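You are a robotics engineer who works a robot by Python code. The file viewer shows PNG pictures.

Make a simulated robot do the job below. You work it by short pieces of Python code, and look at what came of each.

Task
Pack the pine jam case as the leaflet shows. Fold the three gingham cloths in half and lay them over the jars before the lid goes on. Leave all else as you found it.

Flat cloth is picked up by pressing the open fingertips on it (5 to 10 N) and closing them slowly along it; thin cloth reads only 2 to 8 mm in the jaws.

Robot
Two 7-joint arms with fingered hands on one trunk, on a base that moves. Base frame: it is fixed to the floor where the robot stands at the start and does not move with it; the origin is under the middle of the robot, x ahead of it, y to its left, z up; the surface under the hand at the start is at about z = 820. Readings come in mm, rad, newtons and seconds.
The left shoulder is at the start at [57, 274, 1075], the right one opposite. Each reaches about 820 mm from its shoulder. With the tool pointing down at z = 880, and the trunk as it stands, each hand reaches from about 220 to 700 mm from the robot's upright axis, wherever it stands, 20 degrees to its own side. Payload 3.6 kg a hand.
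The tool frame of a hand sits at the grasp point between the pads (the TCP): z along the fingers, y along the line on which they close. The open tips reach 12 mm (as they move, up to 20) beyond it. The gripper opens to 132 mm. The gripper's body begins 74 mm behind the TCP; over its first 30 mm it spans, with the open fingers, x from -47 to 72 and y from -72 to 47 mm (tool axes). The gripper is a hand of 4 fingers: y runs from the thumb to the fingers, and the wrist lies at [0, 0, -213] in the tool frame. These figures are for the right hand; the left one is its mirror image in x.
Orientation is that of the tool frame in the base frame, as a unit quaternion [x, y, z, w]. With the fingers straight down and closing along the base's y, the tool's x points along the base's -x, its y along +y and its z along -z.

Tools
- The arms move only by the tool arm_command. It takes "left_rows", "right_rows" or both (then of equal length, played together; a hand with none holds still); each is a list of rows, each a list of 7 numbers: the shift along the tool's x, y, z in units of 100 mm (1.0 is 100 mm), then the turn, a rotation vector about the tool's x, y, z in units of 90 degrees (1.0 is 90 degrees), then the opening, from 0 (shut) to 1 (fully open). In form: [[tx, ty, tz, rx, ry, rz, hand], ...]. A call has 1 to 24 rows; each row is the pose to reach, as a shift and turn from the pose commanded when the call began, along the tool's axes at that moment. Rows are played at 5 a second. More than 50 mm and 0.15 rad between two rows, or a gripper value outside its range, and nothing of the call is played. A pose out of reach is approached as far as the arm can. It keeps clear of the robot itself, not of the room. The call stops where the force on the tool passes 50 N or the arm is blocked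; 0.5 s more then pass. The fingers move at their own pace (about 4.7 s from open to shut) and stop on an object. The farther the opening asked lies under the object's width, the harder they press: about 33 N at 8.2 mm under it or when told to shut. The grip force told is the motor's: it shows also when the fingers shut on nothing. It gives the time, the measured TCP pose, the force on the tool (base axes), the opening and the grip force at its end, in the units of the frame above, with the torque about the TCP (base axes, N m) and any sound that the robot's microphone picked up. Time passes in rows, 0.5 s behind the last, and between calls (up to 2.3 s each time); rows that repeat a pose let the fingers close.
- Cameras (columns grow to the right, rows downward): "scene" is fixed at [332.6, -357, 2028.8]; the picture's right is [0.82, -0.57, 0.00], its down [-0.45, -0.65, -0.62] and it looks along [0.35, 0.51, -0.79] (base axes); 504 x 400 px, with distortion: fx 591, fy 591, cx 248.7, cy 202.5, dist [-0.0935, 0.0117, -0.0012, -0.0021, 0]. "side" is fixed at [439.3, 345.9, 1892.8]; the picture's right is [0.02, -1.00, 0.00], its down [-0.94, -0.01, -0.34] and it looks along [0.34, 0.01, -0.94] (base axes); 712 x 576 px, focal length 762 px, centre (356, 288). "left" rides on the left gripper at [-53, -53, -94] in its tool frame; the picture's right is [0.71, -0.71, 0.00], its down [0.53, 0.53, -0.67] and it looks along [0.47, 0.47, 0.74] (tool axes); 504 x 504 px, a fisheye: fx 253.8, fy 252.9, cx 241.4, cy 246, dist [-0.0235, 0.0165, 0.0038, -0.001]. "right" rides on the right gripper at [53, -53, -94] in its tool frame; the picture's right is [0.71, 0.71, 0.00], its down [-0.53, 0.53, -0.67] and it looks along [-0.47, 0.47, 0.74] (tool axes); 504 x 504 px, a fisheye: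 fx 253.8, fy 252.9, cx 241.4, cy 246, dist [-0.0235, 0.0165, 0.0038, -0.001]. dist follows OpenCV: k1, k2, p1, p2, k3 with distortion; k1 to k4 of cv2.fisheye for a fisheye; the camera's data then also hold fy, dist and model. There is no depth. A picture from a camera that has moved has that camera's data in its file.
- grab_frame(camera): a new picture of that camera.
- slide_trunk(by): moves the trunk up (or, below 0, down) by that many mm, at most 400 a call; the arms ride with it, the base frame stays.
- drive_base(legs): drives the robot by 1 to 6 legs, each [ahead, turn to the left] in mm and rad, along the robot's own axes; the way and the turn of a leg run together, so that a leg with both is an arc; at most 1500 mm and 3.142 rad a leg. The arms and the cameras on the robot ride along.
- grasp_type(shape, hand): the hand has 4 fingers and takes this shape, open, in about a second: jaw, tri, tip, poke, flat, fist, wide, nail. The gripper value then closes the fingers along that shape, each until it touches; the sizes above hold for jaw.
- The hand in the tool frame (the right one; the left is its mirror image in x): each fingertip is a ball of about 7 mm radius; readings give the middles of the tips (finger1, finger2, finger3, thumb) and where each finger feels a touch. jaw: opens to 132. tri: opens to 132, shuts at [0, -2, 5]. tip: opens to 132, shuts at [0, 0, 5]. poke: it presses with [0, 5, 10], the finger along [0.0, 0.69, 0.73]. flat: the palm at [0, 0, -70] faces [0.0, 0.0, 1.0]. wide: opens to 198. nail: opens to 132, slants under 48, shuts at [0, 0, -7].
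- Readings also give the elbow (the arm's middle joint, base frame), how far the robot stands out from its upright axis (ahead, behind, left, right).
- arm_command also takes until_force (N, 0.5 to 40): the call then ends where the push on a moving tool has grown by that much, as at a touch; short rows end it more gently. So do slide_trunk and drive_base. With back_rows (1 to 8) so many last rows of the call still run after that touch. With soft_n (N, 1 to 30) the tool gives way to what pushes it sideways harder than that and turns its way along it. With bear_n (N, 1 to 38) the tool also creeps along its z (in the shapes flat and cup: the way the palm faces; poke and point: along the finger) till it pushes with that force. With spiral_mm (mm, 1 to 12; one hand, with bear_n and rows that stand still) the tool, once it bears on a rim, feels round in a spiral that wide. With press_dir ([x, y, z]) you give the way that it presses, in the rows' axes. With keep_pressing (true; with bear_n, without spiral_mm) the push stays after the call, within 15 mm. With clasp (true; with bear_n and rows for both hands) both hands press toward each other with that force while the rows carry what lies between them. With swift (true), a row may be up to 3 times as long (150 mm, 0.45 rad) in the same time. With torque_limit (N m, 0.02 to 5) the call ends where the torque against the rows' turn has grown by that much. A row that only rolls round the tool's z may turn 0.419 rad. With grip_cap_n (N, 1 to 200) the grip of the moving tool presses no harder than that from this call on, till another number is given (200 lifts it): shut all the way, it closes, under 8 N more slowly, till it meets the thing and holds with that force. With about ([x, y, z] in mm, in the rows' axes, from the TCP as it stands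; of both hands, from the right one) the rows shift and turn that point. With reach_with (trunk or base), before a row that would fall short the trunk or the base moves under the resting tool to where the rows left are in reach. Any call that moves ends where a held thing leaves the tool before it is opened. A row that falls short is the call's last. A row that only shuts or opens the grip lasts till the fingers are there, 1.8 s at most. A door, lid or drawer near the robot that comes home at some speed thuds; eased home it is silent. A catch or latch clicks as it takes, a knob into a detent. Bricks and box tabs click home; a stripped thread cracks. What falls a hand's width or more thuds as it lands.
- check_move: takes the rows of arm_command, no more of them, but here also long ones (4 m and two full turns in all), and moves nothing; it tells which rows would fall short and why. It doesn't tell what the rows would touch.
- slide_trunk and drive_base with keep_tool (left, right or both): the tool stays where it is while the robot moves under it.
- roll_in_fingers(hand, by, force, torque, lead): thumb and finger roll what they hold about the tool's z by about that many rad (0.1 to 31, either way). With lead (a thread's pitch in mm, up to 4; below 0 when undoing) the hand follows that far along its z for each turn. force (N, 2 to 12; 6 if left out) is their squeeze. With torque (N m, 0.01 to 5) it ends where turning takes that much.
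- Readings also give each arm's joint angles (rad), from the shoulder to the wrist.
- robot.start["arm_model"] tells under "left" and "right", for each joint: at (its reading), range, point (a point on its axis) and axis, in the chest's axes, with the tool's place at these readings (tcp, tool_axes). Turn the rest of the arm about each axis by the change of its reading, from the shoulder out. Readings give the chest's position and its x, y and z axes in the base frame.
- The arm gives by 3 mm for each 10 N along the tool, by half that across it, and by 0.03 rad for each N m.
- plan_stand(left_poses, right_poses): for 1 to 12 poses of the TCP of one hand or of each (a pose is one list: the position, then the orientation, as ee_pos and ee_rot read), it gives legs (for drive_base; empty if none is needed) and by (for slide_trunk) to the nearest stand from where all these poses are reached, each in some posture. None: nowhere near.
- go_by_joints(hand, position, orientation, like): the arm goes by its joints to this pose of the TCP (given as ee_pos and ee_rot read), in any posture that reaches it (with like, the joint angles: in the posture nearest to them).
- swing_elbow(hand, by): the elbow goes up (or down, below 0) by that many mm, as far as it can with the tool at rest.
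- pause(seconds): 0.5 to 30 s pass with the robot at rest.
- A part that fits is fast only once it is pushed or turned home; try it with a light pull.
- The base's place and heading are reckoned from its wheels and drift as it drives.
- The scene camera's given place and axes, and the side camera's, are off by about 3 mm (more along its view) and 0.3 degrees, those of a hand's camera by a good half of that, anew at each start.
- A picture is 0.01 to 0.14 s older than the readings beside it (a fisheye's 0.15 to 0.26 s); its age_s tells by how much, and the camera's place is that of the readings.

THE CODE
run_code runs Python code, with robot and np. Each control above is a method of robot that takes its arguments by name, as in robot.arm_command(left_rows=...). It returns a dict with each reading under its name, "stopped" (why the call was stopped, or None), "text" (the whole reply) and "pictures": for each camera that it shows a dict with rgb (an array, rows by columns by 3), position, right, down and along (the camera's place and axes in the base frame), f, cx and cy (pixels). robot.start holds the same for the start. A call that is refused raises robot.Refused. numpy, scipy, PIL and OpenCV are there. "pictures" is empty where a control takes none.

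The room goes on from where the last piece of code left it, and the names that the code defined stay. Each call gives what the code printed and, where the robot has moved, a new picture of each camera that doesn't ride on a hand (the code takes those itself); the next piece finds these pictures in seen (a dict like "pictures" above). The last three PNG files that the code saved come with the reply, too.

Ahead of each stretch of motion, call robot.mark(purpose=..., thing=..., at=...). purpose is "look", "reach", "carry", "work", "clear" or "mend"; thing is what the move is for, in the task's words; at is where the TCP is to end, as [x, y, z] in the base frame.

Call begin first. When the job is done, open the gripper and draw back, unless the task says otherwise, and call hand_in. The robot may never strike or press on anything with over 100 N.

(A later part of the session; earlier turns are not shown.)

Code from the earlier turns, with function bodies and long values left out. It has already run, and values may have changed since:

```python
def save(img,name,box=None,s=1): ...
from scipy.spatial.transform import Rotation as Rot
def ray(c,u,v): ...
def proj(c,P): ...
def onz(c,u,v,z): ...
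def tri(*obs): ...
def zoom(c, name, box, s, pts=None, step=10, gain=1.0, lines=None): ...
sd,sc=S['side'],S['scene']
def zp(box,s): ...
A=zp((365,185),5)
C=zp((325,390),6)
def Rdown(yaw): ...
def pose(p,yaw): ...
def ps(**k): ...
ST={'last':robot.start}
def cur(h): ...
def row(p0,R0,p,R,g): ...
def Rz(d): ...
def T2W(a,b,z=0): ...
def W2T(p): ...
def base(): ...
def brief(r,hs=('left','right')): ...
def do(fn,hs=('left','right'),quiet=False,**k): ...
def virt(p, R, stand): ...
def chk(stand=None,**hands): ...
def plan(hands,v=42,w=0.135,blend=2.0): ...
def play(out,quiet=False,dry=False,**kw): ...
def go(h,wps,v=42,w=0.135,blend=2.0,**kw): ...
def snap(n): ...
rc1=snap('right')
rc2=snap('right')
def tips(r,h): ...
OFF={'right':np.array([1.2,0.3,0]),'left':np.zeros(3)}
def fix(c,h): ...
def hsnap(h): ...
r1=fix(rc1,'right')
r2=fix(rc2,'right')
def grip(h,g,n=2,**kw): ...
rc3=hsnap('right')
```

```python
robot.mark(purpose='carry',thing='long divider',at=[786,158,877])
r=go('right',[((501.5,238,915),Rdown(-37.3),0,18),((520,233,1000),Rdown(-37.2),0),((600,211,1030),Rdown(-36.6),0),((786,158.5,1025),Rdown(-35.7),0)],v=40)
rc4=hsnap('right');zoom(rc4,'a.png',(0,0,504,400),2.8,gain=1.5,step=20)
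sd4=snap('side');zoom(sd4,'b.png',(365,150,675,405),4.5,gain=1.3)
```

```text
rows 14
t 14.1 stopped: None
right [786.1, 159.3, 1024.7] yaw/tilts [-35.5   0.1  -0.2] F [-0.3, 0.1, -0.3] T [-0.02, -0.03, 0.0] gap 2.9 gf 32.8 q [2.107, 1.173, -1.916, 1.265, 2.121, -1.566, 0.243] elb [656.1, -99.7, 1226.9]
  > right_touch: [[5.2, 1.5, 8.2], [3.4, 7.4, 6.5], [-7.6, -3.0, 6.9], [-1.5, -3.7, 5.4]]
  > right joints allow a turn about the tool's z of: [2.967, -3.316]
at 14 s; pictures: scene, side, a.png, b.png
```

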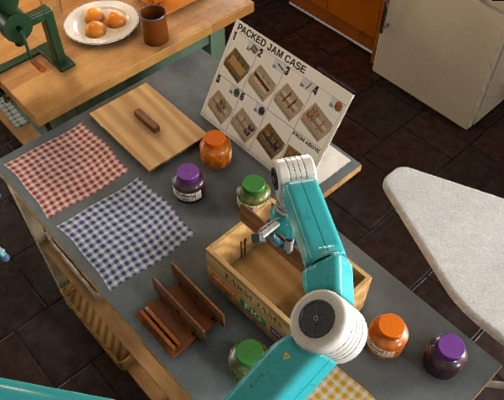

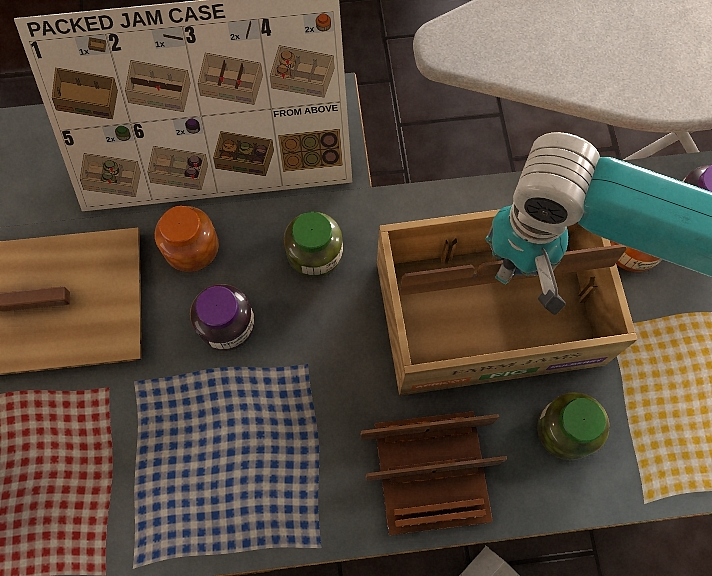

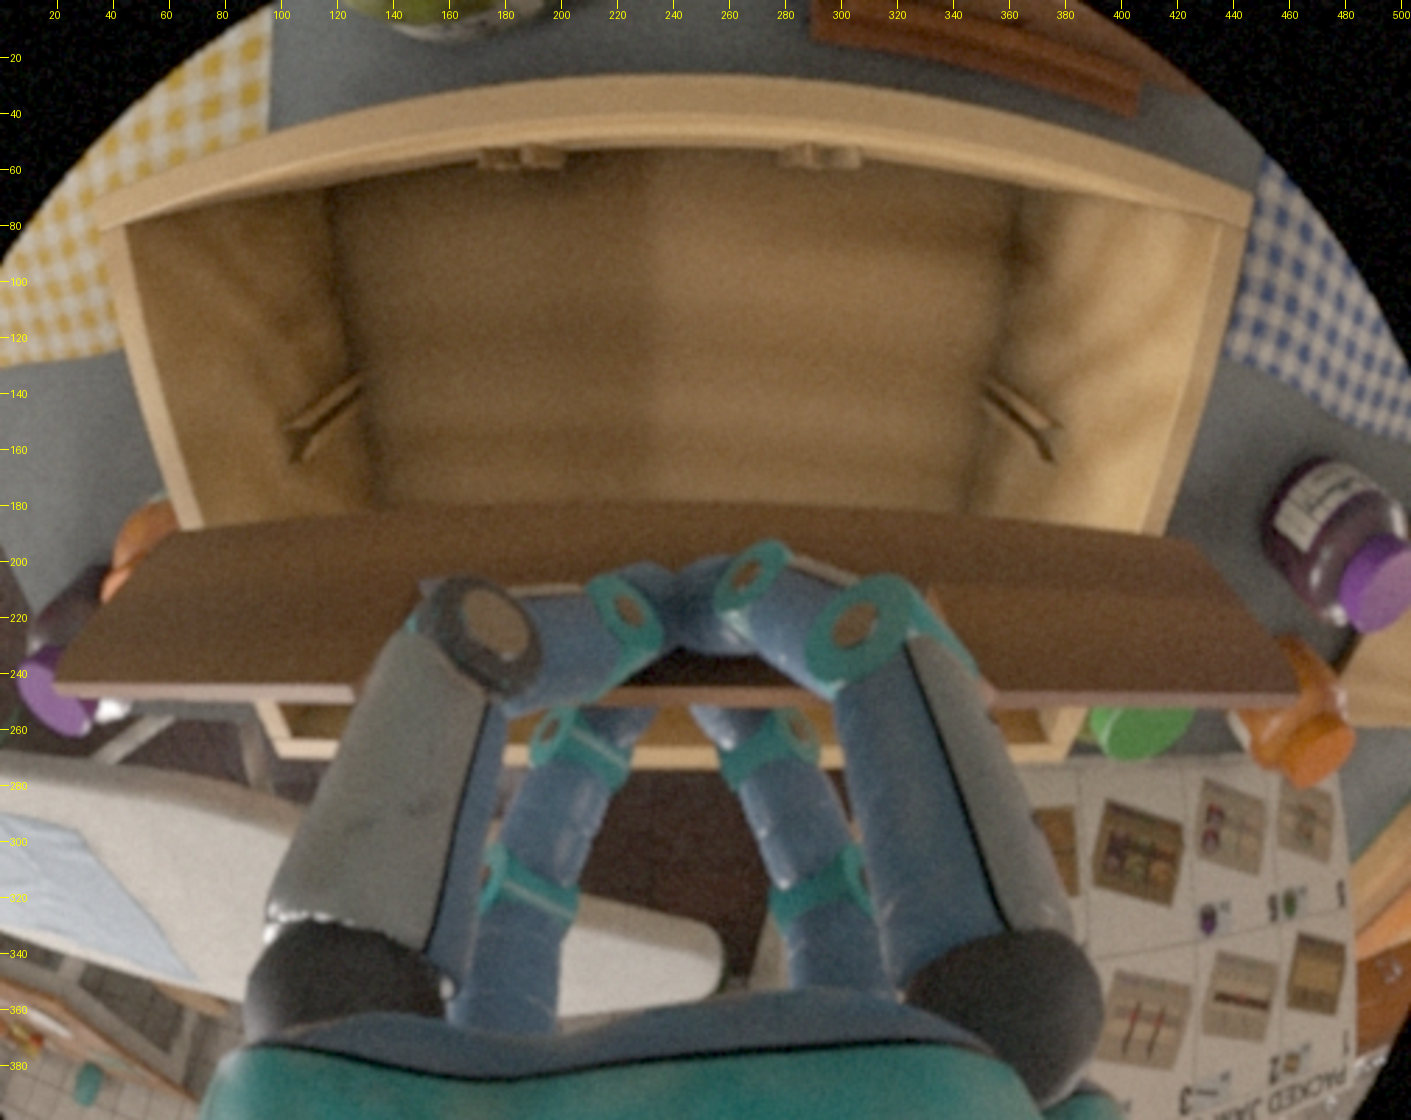

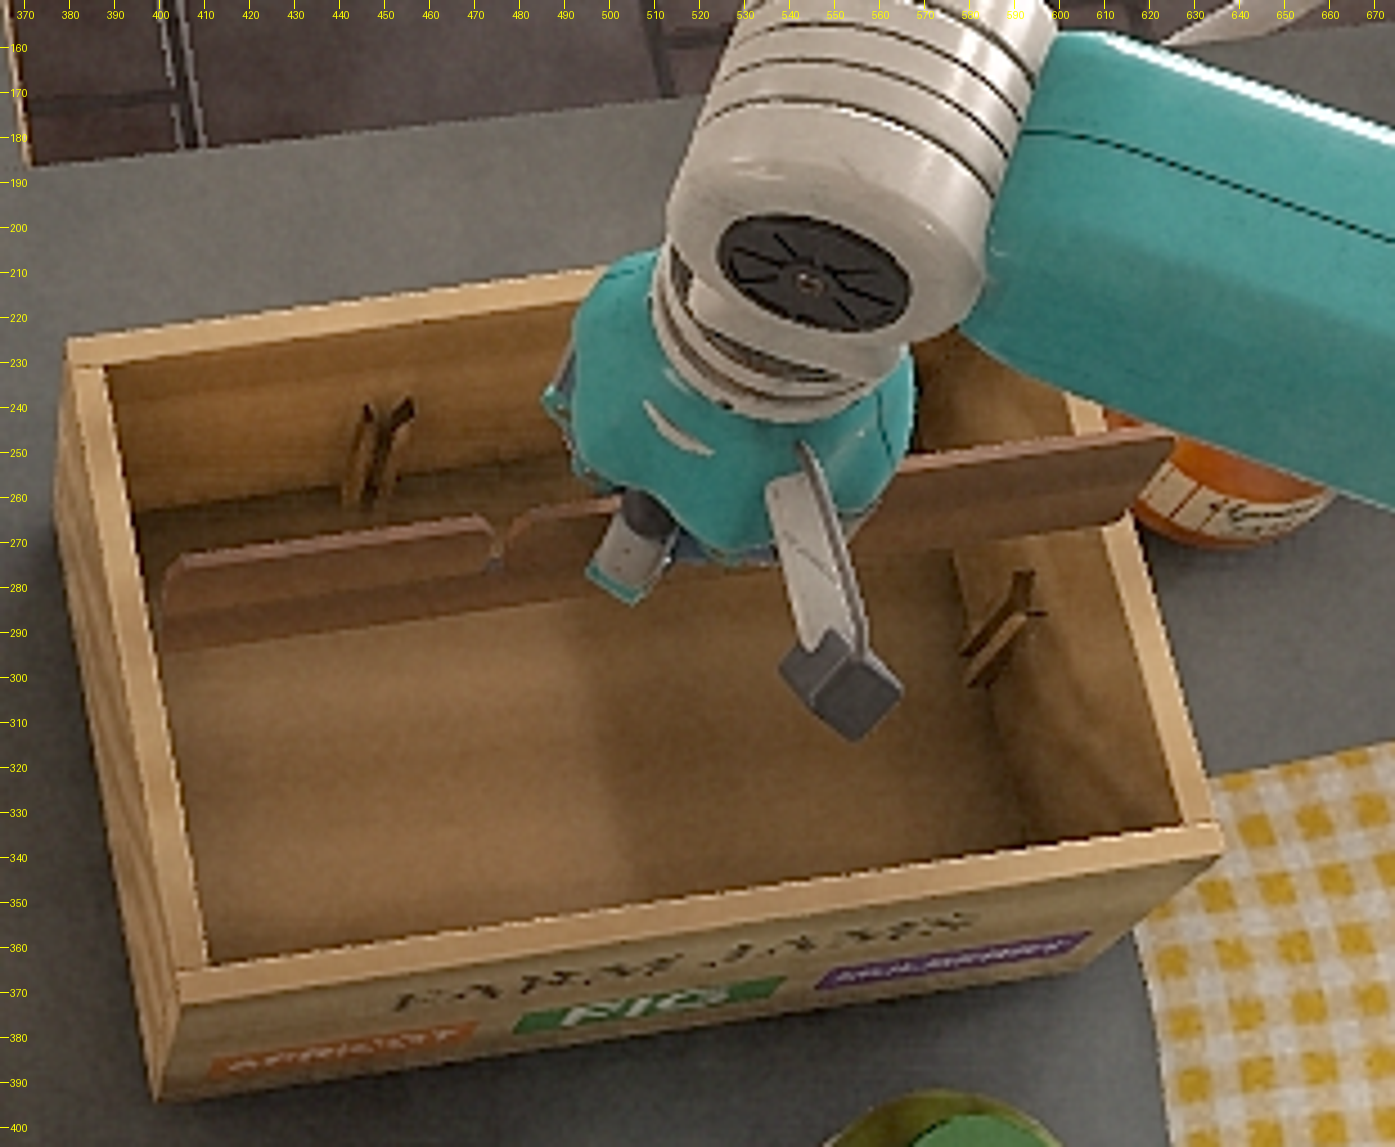

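```python
zoom(rc4,'a.png',(10,50,160,290),6,gain=1.6)
zoom(rc4,'b.png',(330,50,480,290),6,gain=1.6)
zoom(rc4,'c.png',(150,10,330,80),8,gain=1.6)
```

```text
at 14 s; pictures: a.png, b.png, c.png
```

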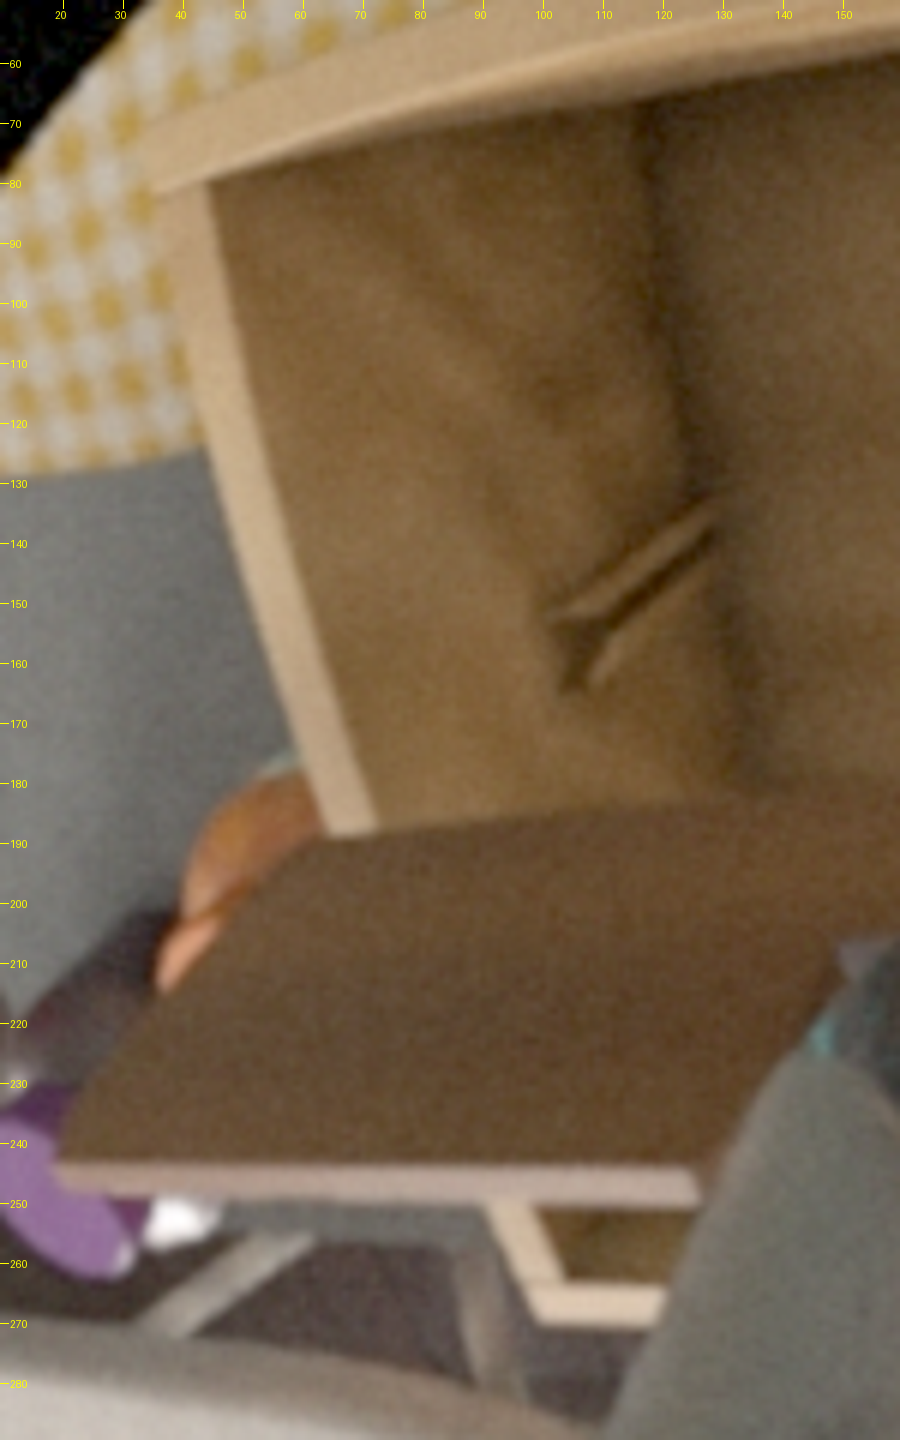

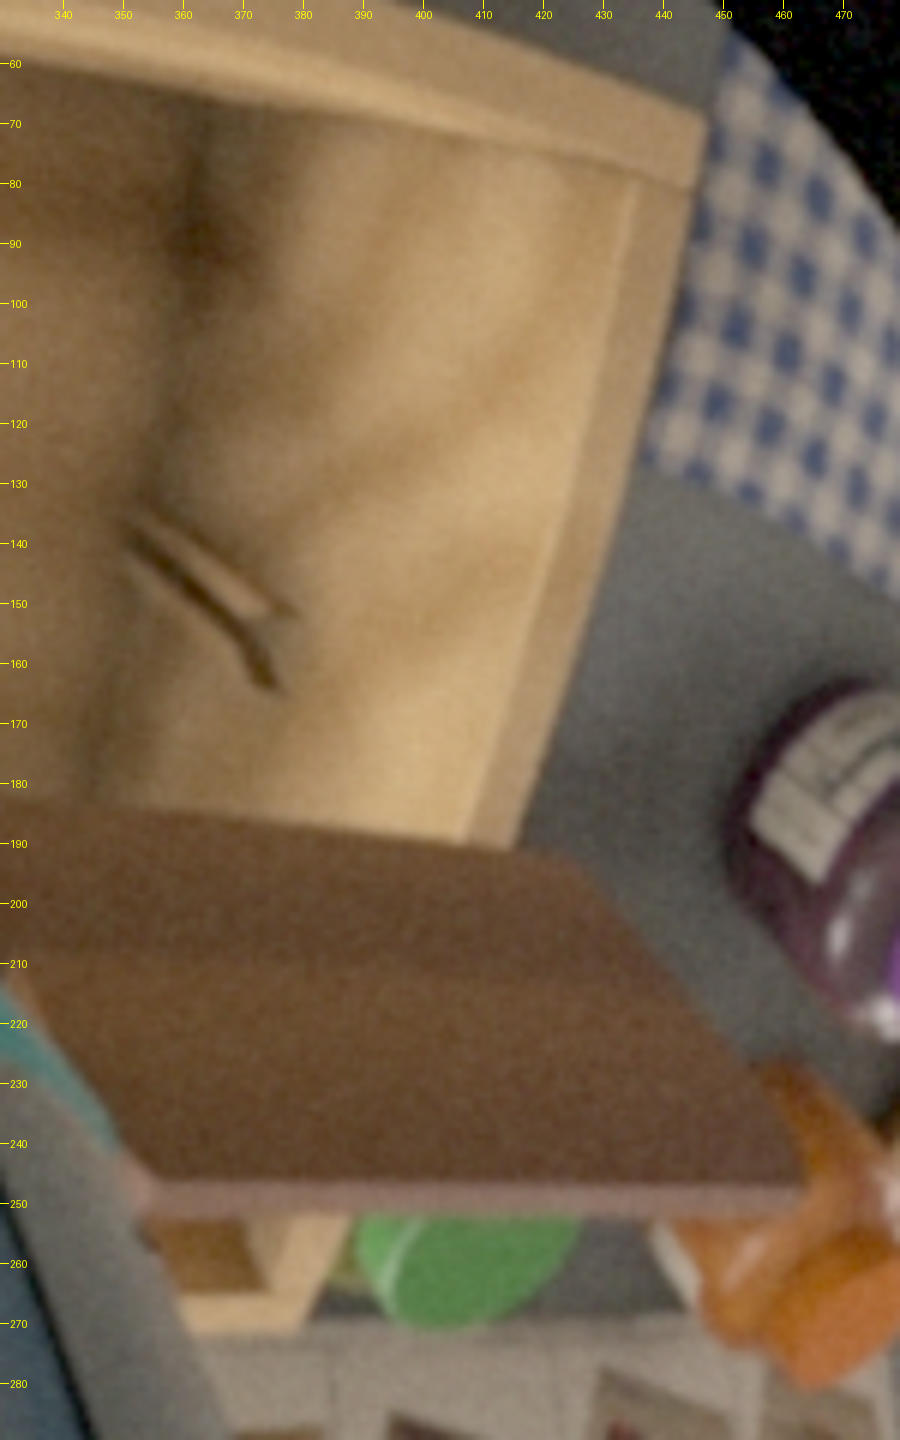

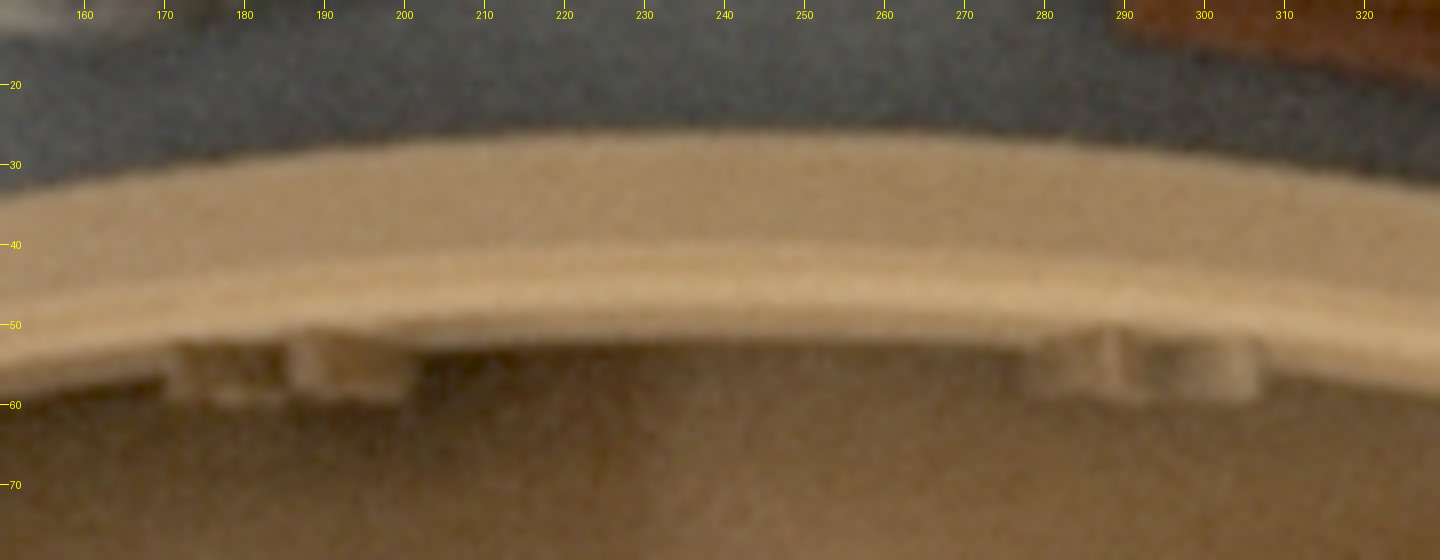

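```python
from scipy.optimize import least_squares
np.set_printoptions(precision=2,suppress=True)
a=zp((10,50),6);b=zp((330,50),6)
def casepts(x,L=281.5,W=184.3):
    d={}
    for n,sa,sb in [('NR',-1,-1),('NL',-1,1),('FR',1,-1),('FL',1,1)]:
        d['i'+n]=Rz(x[3]).apply([sa*W/2,sb*L/2,0])+x[:3];d[n]=Rz(x[3]).apply([sa*(W/2+10),sb*(L/2+10),0])+x[:3]
    return d
def fitcase(c,obs,x0=(786,158,953,9.3),free=False):
    def f(x):
        d=casepts(x[:4],*([281.5,x[4]] if free else []));return np.concatenate([proj(c,d[n])[0]-np.array(q) for n,q in obs.items()])
    s=least_squares(f,list(x0)+([184.] if free else []));print('case',s.x,'res',s.fun);return s.x
obs4={'iNR':a(205,179),'iFR':a(567,1284),'FR':a(541,1326),'iNL':b(641,172),'NL':b(709,118),'iFL':b(270,1293),'FL':b(301,1333)}
cx4=fitcase(rc4,obs4);fitcase(rc4,obs4,free=True)
obsS={n:A(*q) for n,q in [('FL',(75,201)),('FR',(1163,55)),('NR',(1360,770)),('NL',(199,942)),('iFL',(117,233)),('iFR',(1136,94)),('iNR',(1313,742)),('iNL',(234,898))]}
cS=fitcase(sd,obsS);fitcase(sd,obsS,free=True)
def platepts(x,L,H=55,T=5):
    R=Rz(x[3])*Rot.from_euler('x',x[4],degrees=True)*Rot.from_euler('y',x[5],degrees=True)
    return {n:R.apply(v)+x[:3] for n,v in dict(tR=(-T/2,-L/2,0),tL=(-T/2,L/2,0),bR=(-T/2,-L/2,-H),bL=(-T/2,L/2,-H),uR=(T/2,-L/2,0),uL=(T/2,L/2,0)).items()}
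po={'tR':a(55,1162),'tL':b(808,1186),'bR':a(312,838),'bL':b(570,858)}
s=least_squares(lambda x:np.concatenate([proj(rc4,platepts(x,277.4,x[6])[n])[0]-np.array(q) for n,q in po.items()]),[786,159,1033,9.3,0,0,55]);print('plate',s.x,s.fun)
pp=platepts(s.x,277.4,s.x[6])
for n,q in pp.items(): print(n,Rz(-cx4[3]).apply(q-cx4[:3]))
for q in [a(550,627),a(560,690),b(298,617),b(282,692)]: print('guide',Rz(-cx4[3]).apply(onz(rc4,*q,896)-cx4[:3]))
for q in [a(712,520),b(128,528)]: print('guidefoot',Rz(-cx4[3]).apply(onz(rc4,*q,830)-cx4[:3]))
for q in [(171,58),(191,58),(288,58),(307,58)]: print('guideN',Rz(-cx4[3]).apply(onz(rc4,*q,896)-cx4[:3]))
```

```text
case [790.1  157.67 954.55   9.37] res [-1.56  1.08 -0.14 -0.39 -0.05 -1.16  0.18  0.71  0.73  1.16  0.62 -1.21
 -0.11 -1.59]
case [790.62 157.88 954.01   9.31 186.75] res [-1.11 -0.12  0.6   0.34  0.68 -0.5   0.06 -0.02  0.59  0.48 -0.15 -0.3
 -0.88 -0.74]
case [791.17 156.36 956.44   9.27] res [-0.44  0.78 -0.13  0.7   0.78  0.13  0.06 -0.68 -0.33  0.11 -0.03  0.4
  0.49 -0.62 -0.45 -0.68]
case [792.07 155.92 954.17   9.25 185.92] res [-0.23  0.3  -0.47  0.36  0.59  0.58  0.38 -0.36 -0.14 -0.39 -0.37  0.04
  0.32 -0.16 -0.15 -0.34]
plate [ 788.92  160.84 1032.81    8.99    0.21    3.82   58.44] [ 0.53 -0.06  0.53  0.07 -0.54 -0.09 -0.54  0.08]
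tR [  -4.05 -135.37   77.91]
tL [ -2.25 142.02  78.94]
bR [  -7.94 -135.13   19.61]
bL [ -6.14 142.26  20.63]
uR [   0.94 -135.4    77.58]
uL [  2.74 141.99  78.61]
guide [  -4.32 -138.93  -58.55]
guide [   7.6  -140.19  -58.55]
guide [ -6.07 139.83 -58.55]
guide [  8.1  140.43 -58.55]
guidefoot [  -1.07 -136.09 -124.55]
guidefoot [   1.05  135.41 -124.55]
guideN [-86.77 -55.23 -58.55]
guideN [-84.81 -38.48 -58.55]
guideN [-84.55  40.   -58.55]
guideN [-86.27  55.79 -58.55]
at 14 s; pictures: none, as the robot has not moved
```

```python
CASE=np.array([790.62,157.88,954.0,9.31]);CW=186.
def shifted(c,d):
    c=dict(c);c['position']=np.array(c['position'])+d;return c
sdA=shifted(sd4,CASE[:3]-np.array([792.07,155.92,954.17]))
def plines(x,L,H,T=5):
    R=Rz(x[3])*Rot.from_euler('x',x[4],degrees=True)*Rot.from_euler('y',x[5],degrees=True)
    f=lambda v:R.apply(v)+x[:3]
    c=[f(v) for v in [(-T/2,-L/2,0),(-T/2,L/2,0),(-T/2,L/2,-H),(-T/2,-L/2,-H)]]
    return [(c[i],c[(i+1)%4]) for i in range(4)]+[(f((T/2,-L/2,0)),f((T/2,L/2,0)))]
zoom(sdA,'a.png',(390,225,640,310),5.5,gain=1.6,lines=plines(s.x,277.4,s.x[6]))
zoom(sdA,'b.png',(390,225,640,310),5.5,gain=1.6)
zoom(rc4,'c.png',(0,160,504,280),2.8,gain=1.6,lines=plines(s.x,277.4,s.x[6]))
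```

```text
at 14 s; pictures: a.png, b.png, c.png
```

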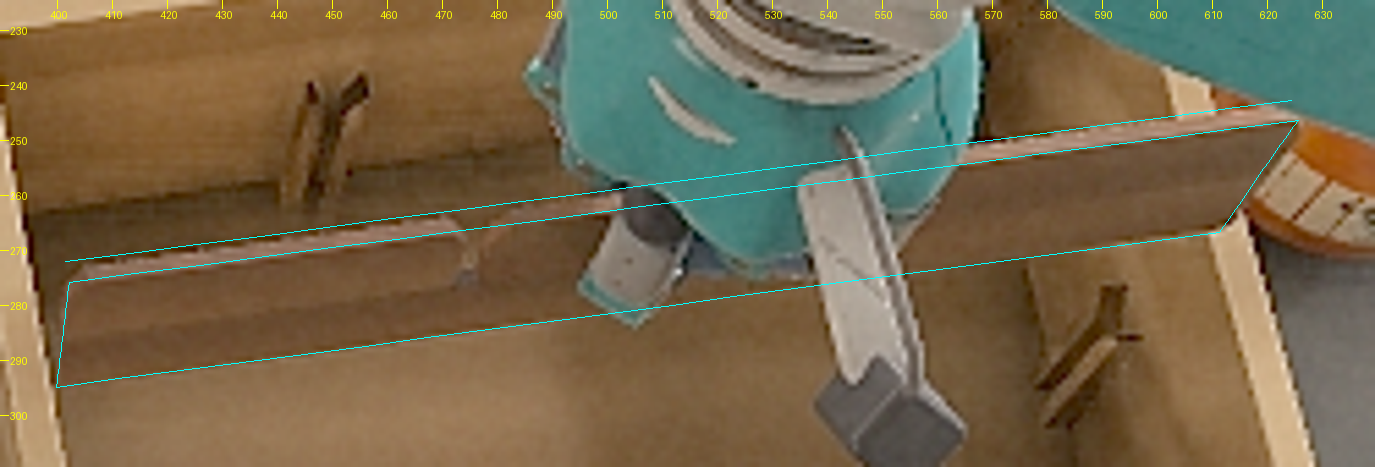

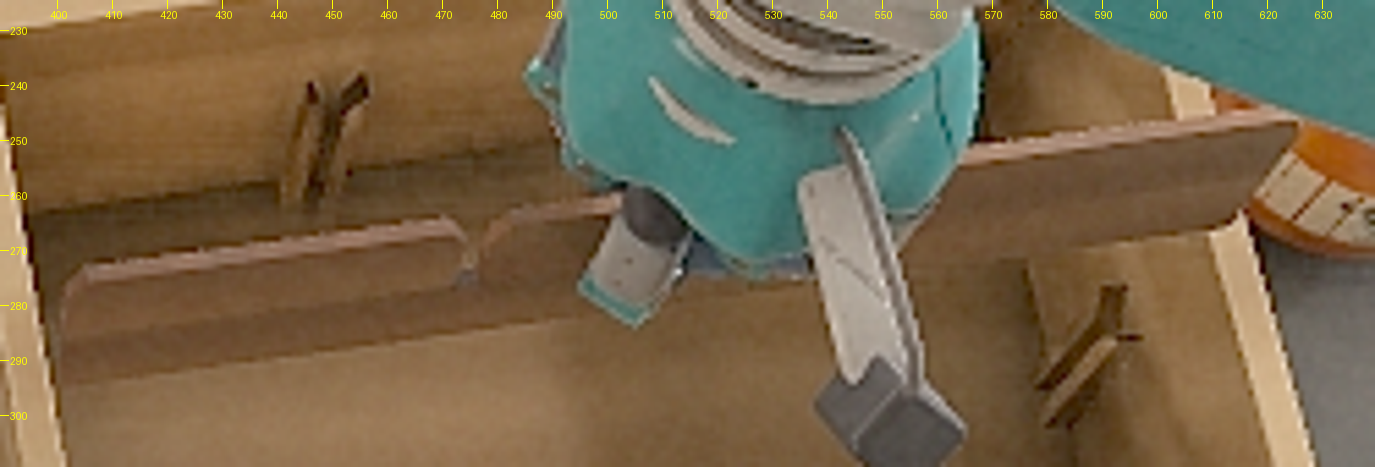

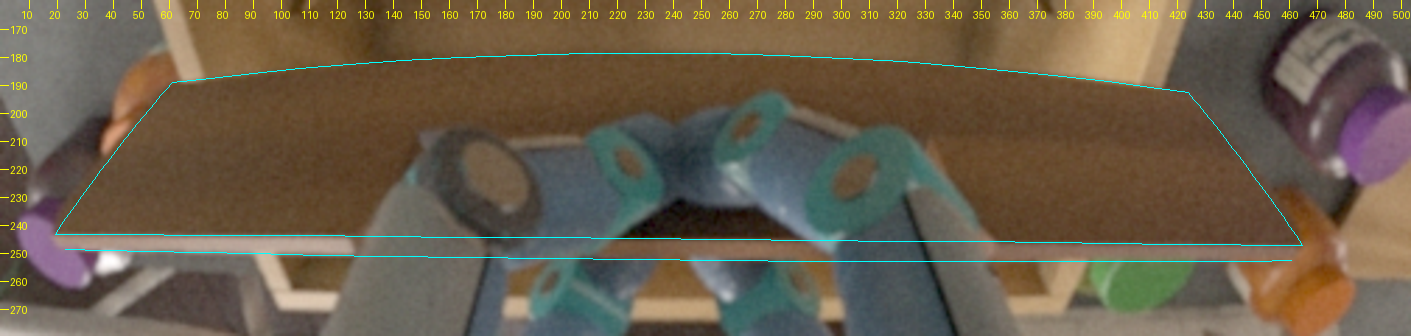

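```python
def plateR(x): return Rz(x[3])*Rot.from_euler('x',x[4],degrees=True)*Rot.from_euler('y',x[5],degrees=True)
def hand_for(c,x,pt,Rt):
    ph,Rh=c['tcp'];dR=Rt*plateR(x).inv();return np.array(pt)+dR.apply(ph-x[:3]),dR*Rh
PL=s.x.copy()
Rt=Rz(CASE[3])*Rot.from_euler('y',0.4,degrees=True)
def hp(ztop): return hand_for(rc4,PL,(CASE[0],CASE[1],ztop),Rt)
print(hp(1020)[0],hp(960)[0])
r=go('right',[(*hp(1022),0),(*hp(962),0)],v=9,blend=1.5,until_force=5)
rc5=hsnap('right');zoom(rc5,'a.png',(0,20,504,330),2.8,gain=1.6,step=20)
sd5=snap('side');zoom(sd5,'b.png',(365,180,655,405),4.5,gain=1.5)
```

```text
[ 788.3   156.38 1011.72] [788.3  156.38 951.72]
rows 10
t 17.6 stopped: None
right [788.4, 156.3, 953.5] yaw/tilts [-35.15  -3.4    0.49] F [0.0, -0.1, -0.5] T [0.08, 0.01, 0.0] gap 2.7 gf 32.6 q [2.035, 1.213, -1.967, 1.443, 2.025, -1.356, 0.323] elb [666.0, -111.0, 1208.1]
  > right_touch: [[5.0, 2.3, 8.1], [2.8, 6.7, 6.8], [-6.8, -2.2, 7.0], [-1.2, -4.1, 4.8]]
  > right joints allow a turn about the tool's z of: [2.793, -3.316]
at 18 s; pictures: scene, side, a.png, b.png
```

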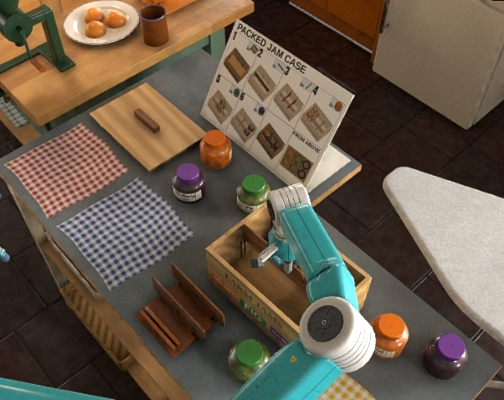

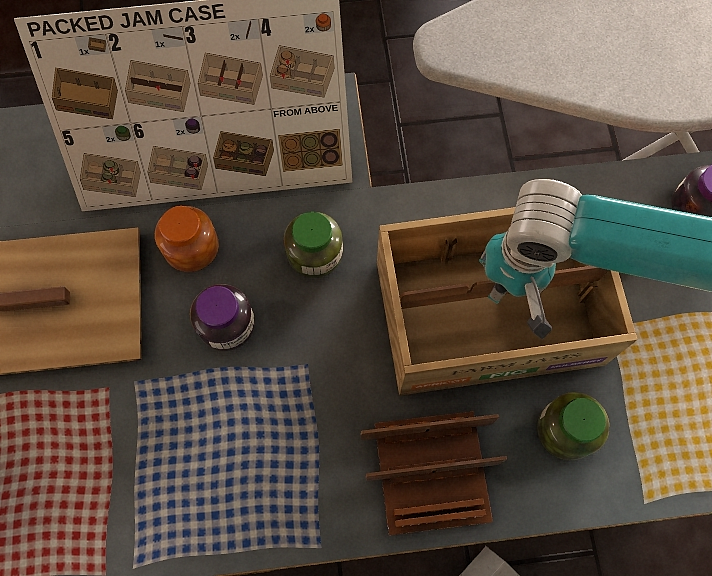

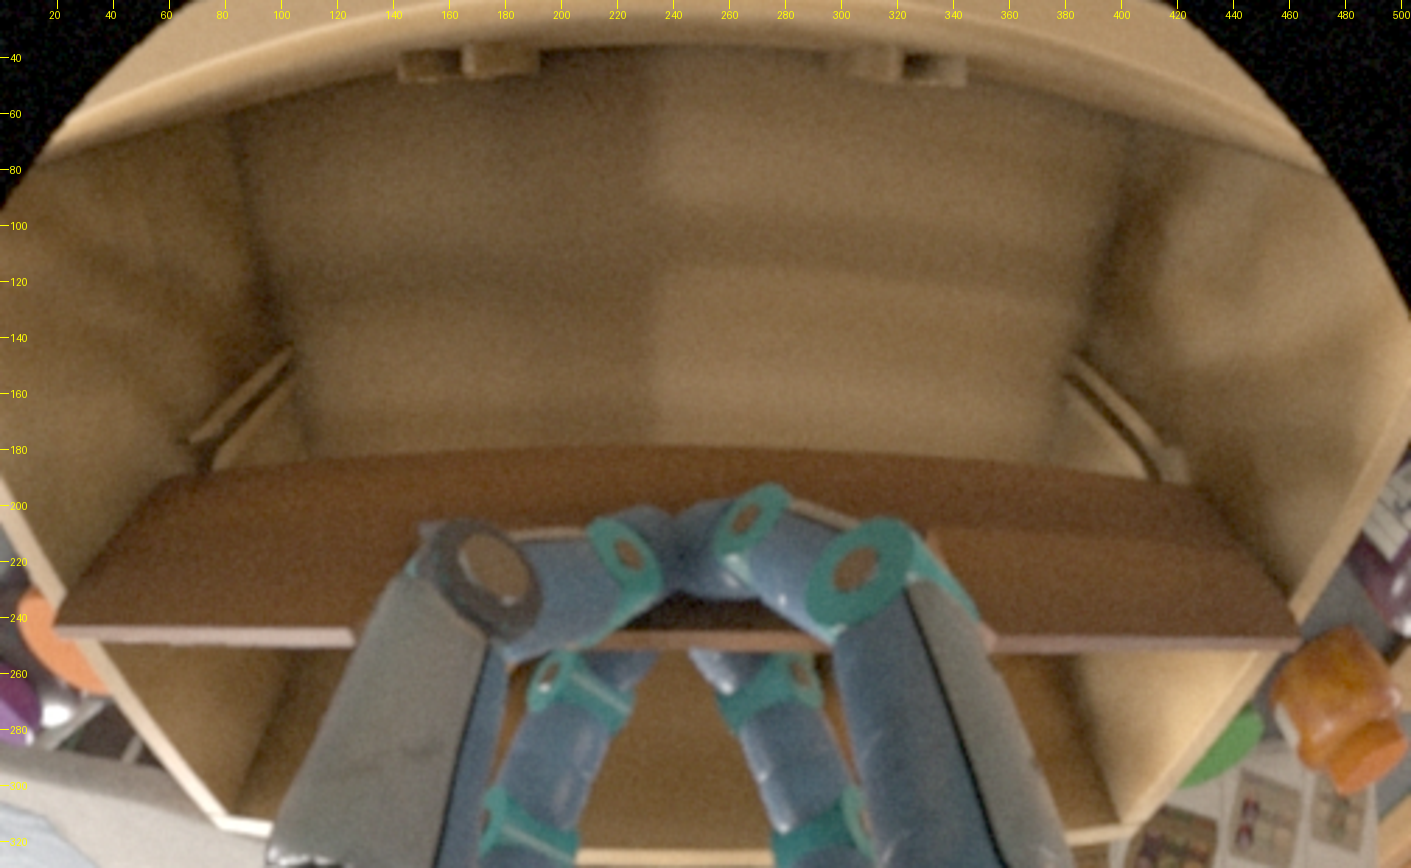

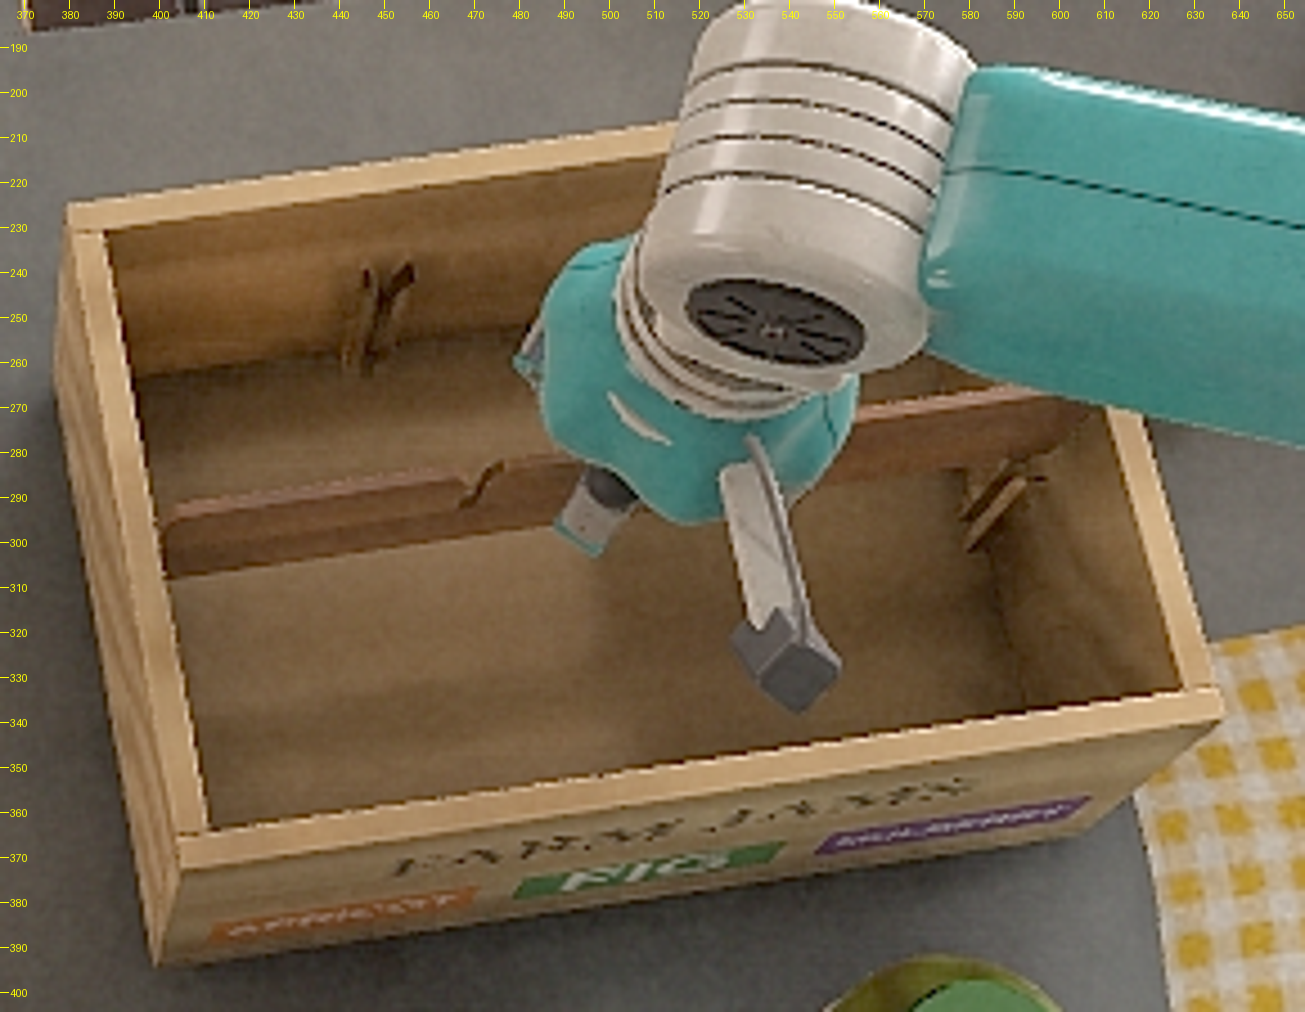

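```python
r=go('right',[(*hp(896),0,9),(*hp(880),0,3)],blend=1.5,until_force=7)
rc6=hsnap('right');zoom(rc6,'a.png',(0,20,504,330),2.8,gain=1.7,step=20)
```

```text
rows 15
t 22.1 stopped: stopped in row 15 (right hand): the force on the tool changed by as much as was asked; the commanded pose now lies on the row's line, as far along as the tool got
right [788.2, 156.1, 877.4] yaw/tilts [-35.05  -3.04   0.12] F [0.0, -0.1, 2.1] T [0.04, 0.03, 0.01] gap 2.6 gf 33.4 q [1.908, 1.183, -1.997, 1.487, 1.97, -1.197, 0.358] elb [676.9, -102.0, 1181.0]
  > right_touch: [[5.1, 3.5, 9.0], [2.5, 6.3, 7.4], [-6.2, -3.3, 7.4], [-0.6, -4.4, 5.1]]
  > right joints allow a turn about the tool's z of: [2.793, -3.316]
  > stopped in row 15 (right hand): the force on the tool changed by as much as was asked; the commanded pose now lies on the row's line, as far along as the tool got
at 22 s; pictures: scene, side, a.png
```

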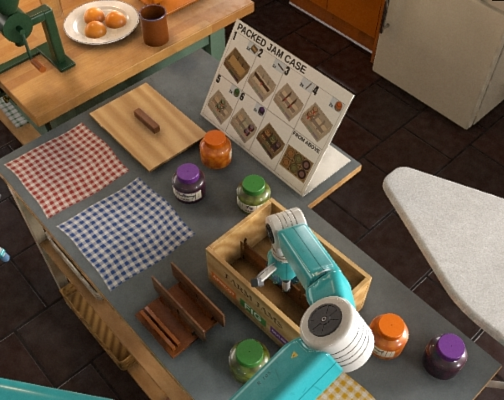

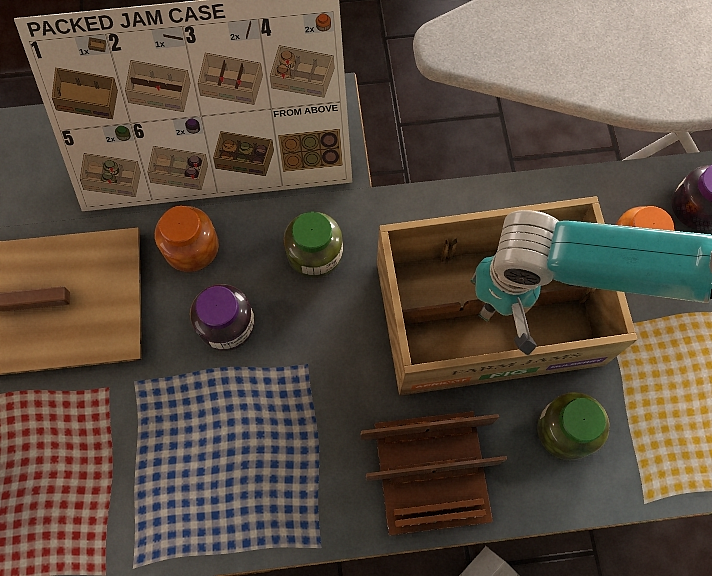

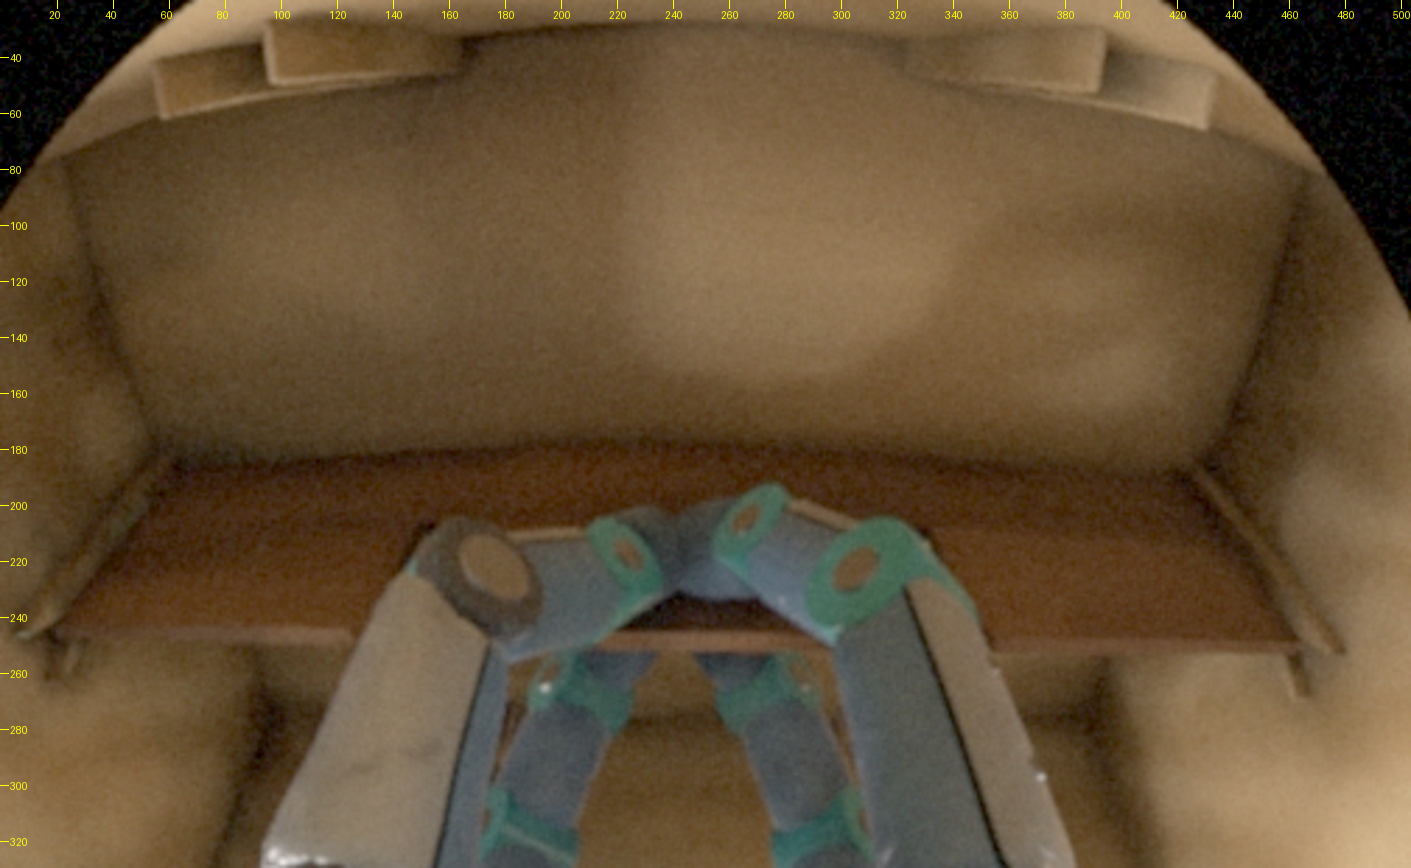

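```python
dd=np.array([501.2,238,885])-(onz(sd,*C(1354,640),885)+onz(sd,*C(63,802),885))/2
s1=(onz(sd,*C(217,255),885)+onz(sd,*C(1045,153),885))/2+dd;s2=(onz(sd,*C(248,510),885)+onz(sd,*C(1092,403),885))/2+dd
print(s1,s2,np.linalg.norm(onz(sd,*C(214,255),885)-onz(sd,*C(1047,153),885)))
robot.mark(purpose='clear',thing='long divider',at=[780,160,985])
r=grip('right',0.2,1,quiet=True)
p,R=cur('right')
robot.mark(purpose='reach',thing='short divider',at=[s1[0],s1[1],877])
r=go('right',[(p+[1,0,35],Rdown(-35.5),0.25,25),((785,160,995),Rdown(-36),0.3),((s1[0]+25,s1[1]-12,995),Rdown(-37.2),0.3),((s1[0],s1[1],925),Rdown(-37.2),0.3,30)],v=40)
rc7=hsnap('right');zoom(rc7,'a.png',(70,90,430,330),3.9,gain=1.7)
sd7=snap('side');zoom(sd7,'b.png',(365,180,655,405),4.5,gain=1.5)
```

```text
[610.52 253.03 885.  ] [556.07 245.51 885.  ] 185.64128216490747
right [[20.3, 0.3, 5.2], [0.3, 20.3, 5.0], [-20.6, 0.0, 5.7], [0.3, -19.7, 5.4]]
rows 13
t 26.5 stopped: None
right [610.1, 253.3, 924.3] yaw/tilts [-36.98  -0.04  -0.25] F [0.1, -0.1, -0.3] T [0.02, 0.02, 0.0] gap 39.3 gf 0.1 q [2.084, 0.92, -1.895, 1.681, 2.082, -1.23, 0.85] elb [640.0, -21.9, 1223.0]
  > right joints allow a turn about the tool's z of: [2.443, -4.014]
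at 26 s; pictures: scene, side, a.png, b.png
```

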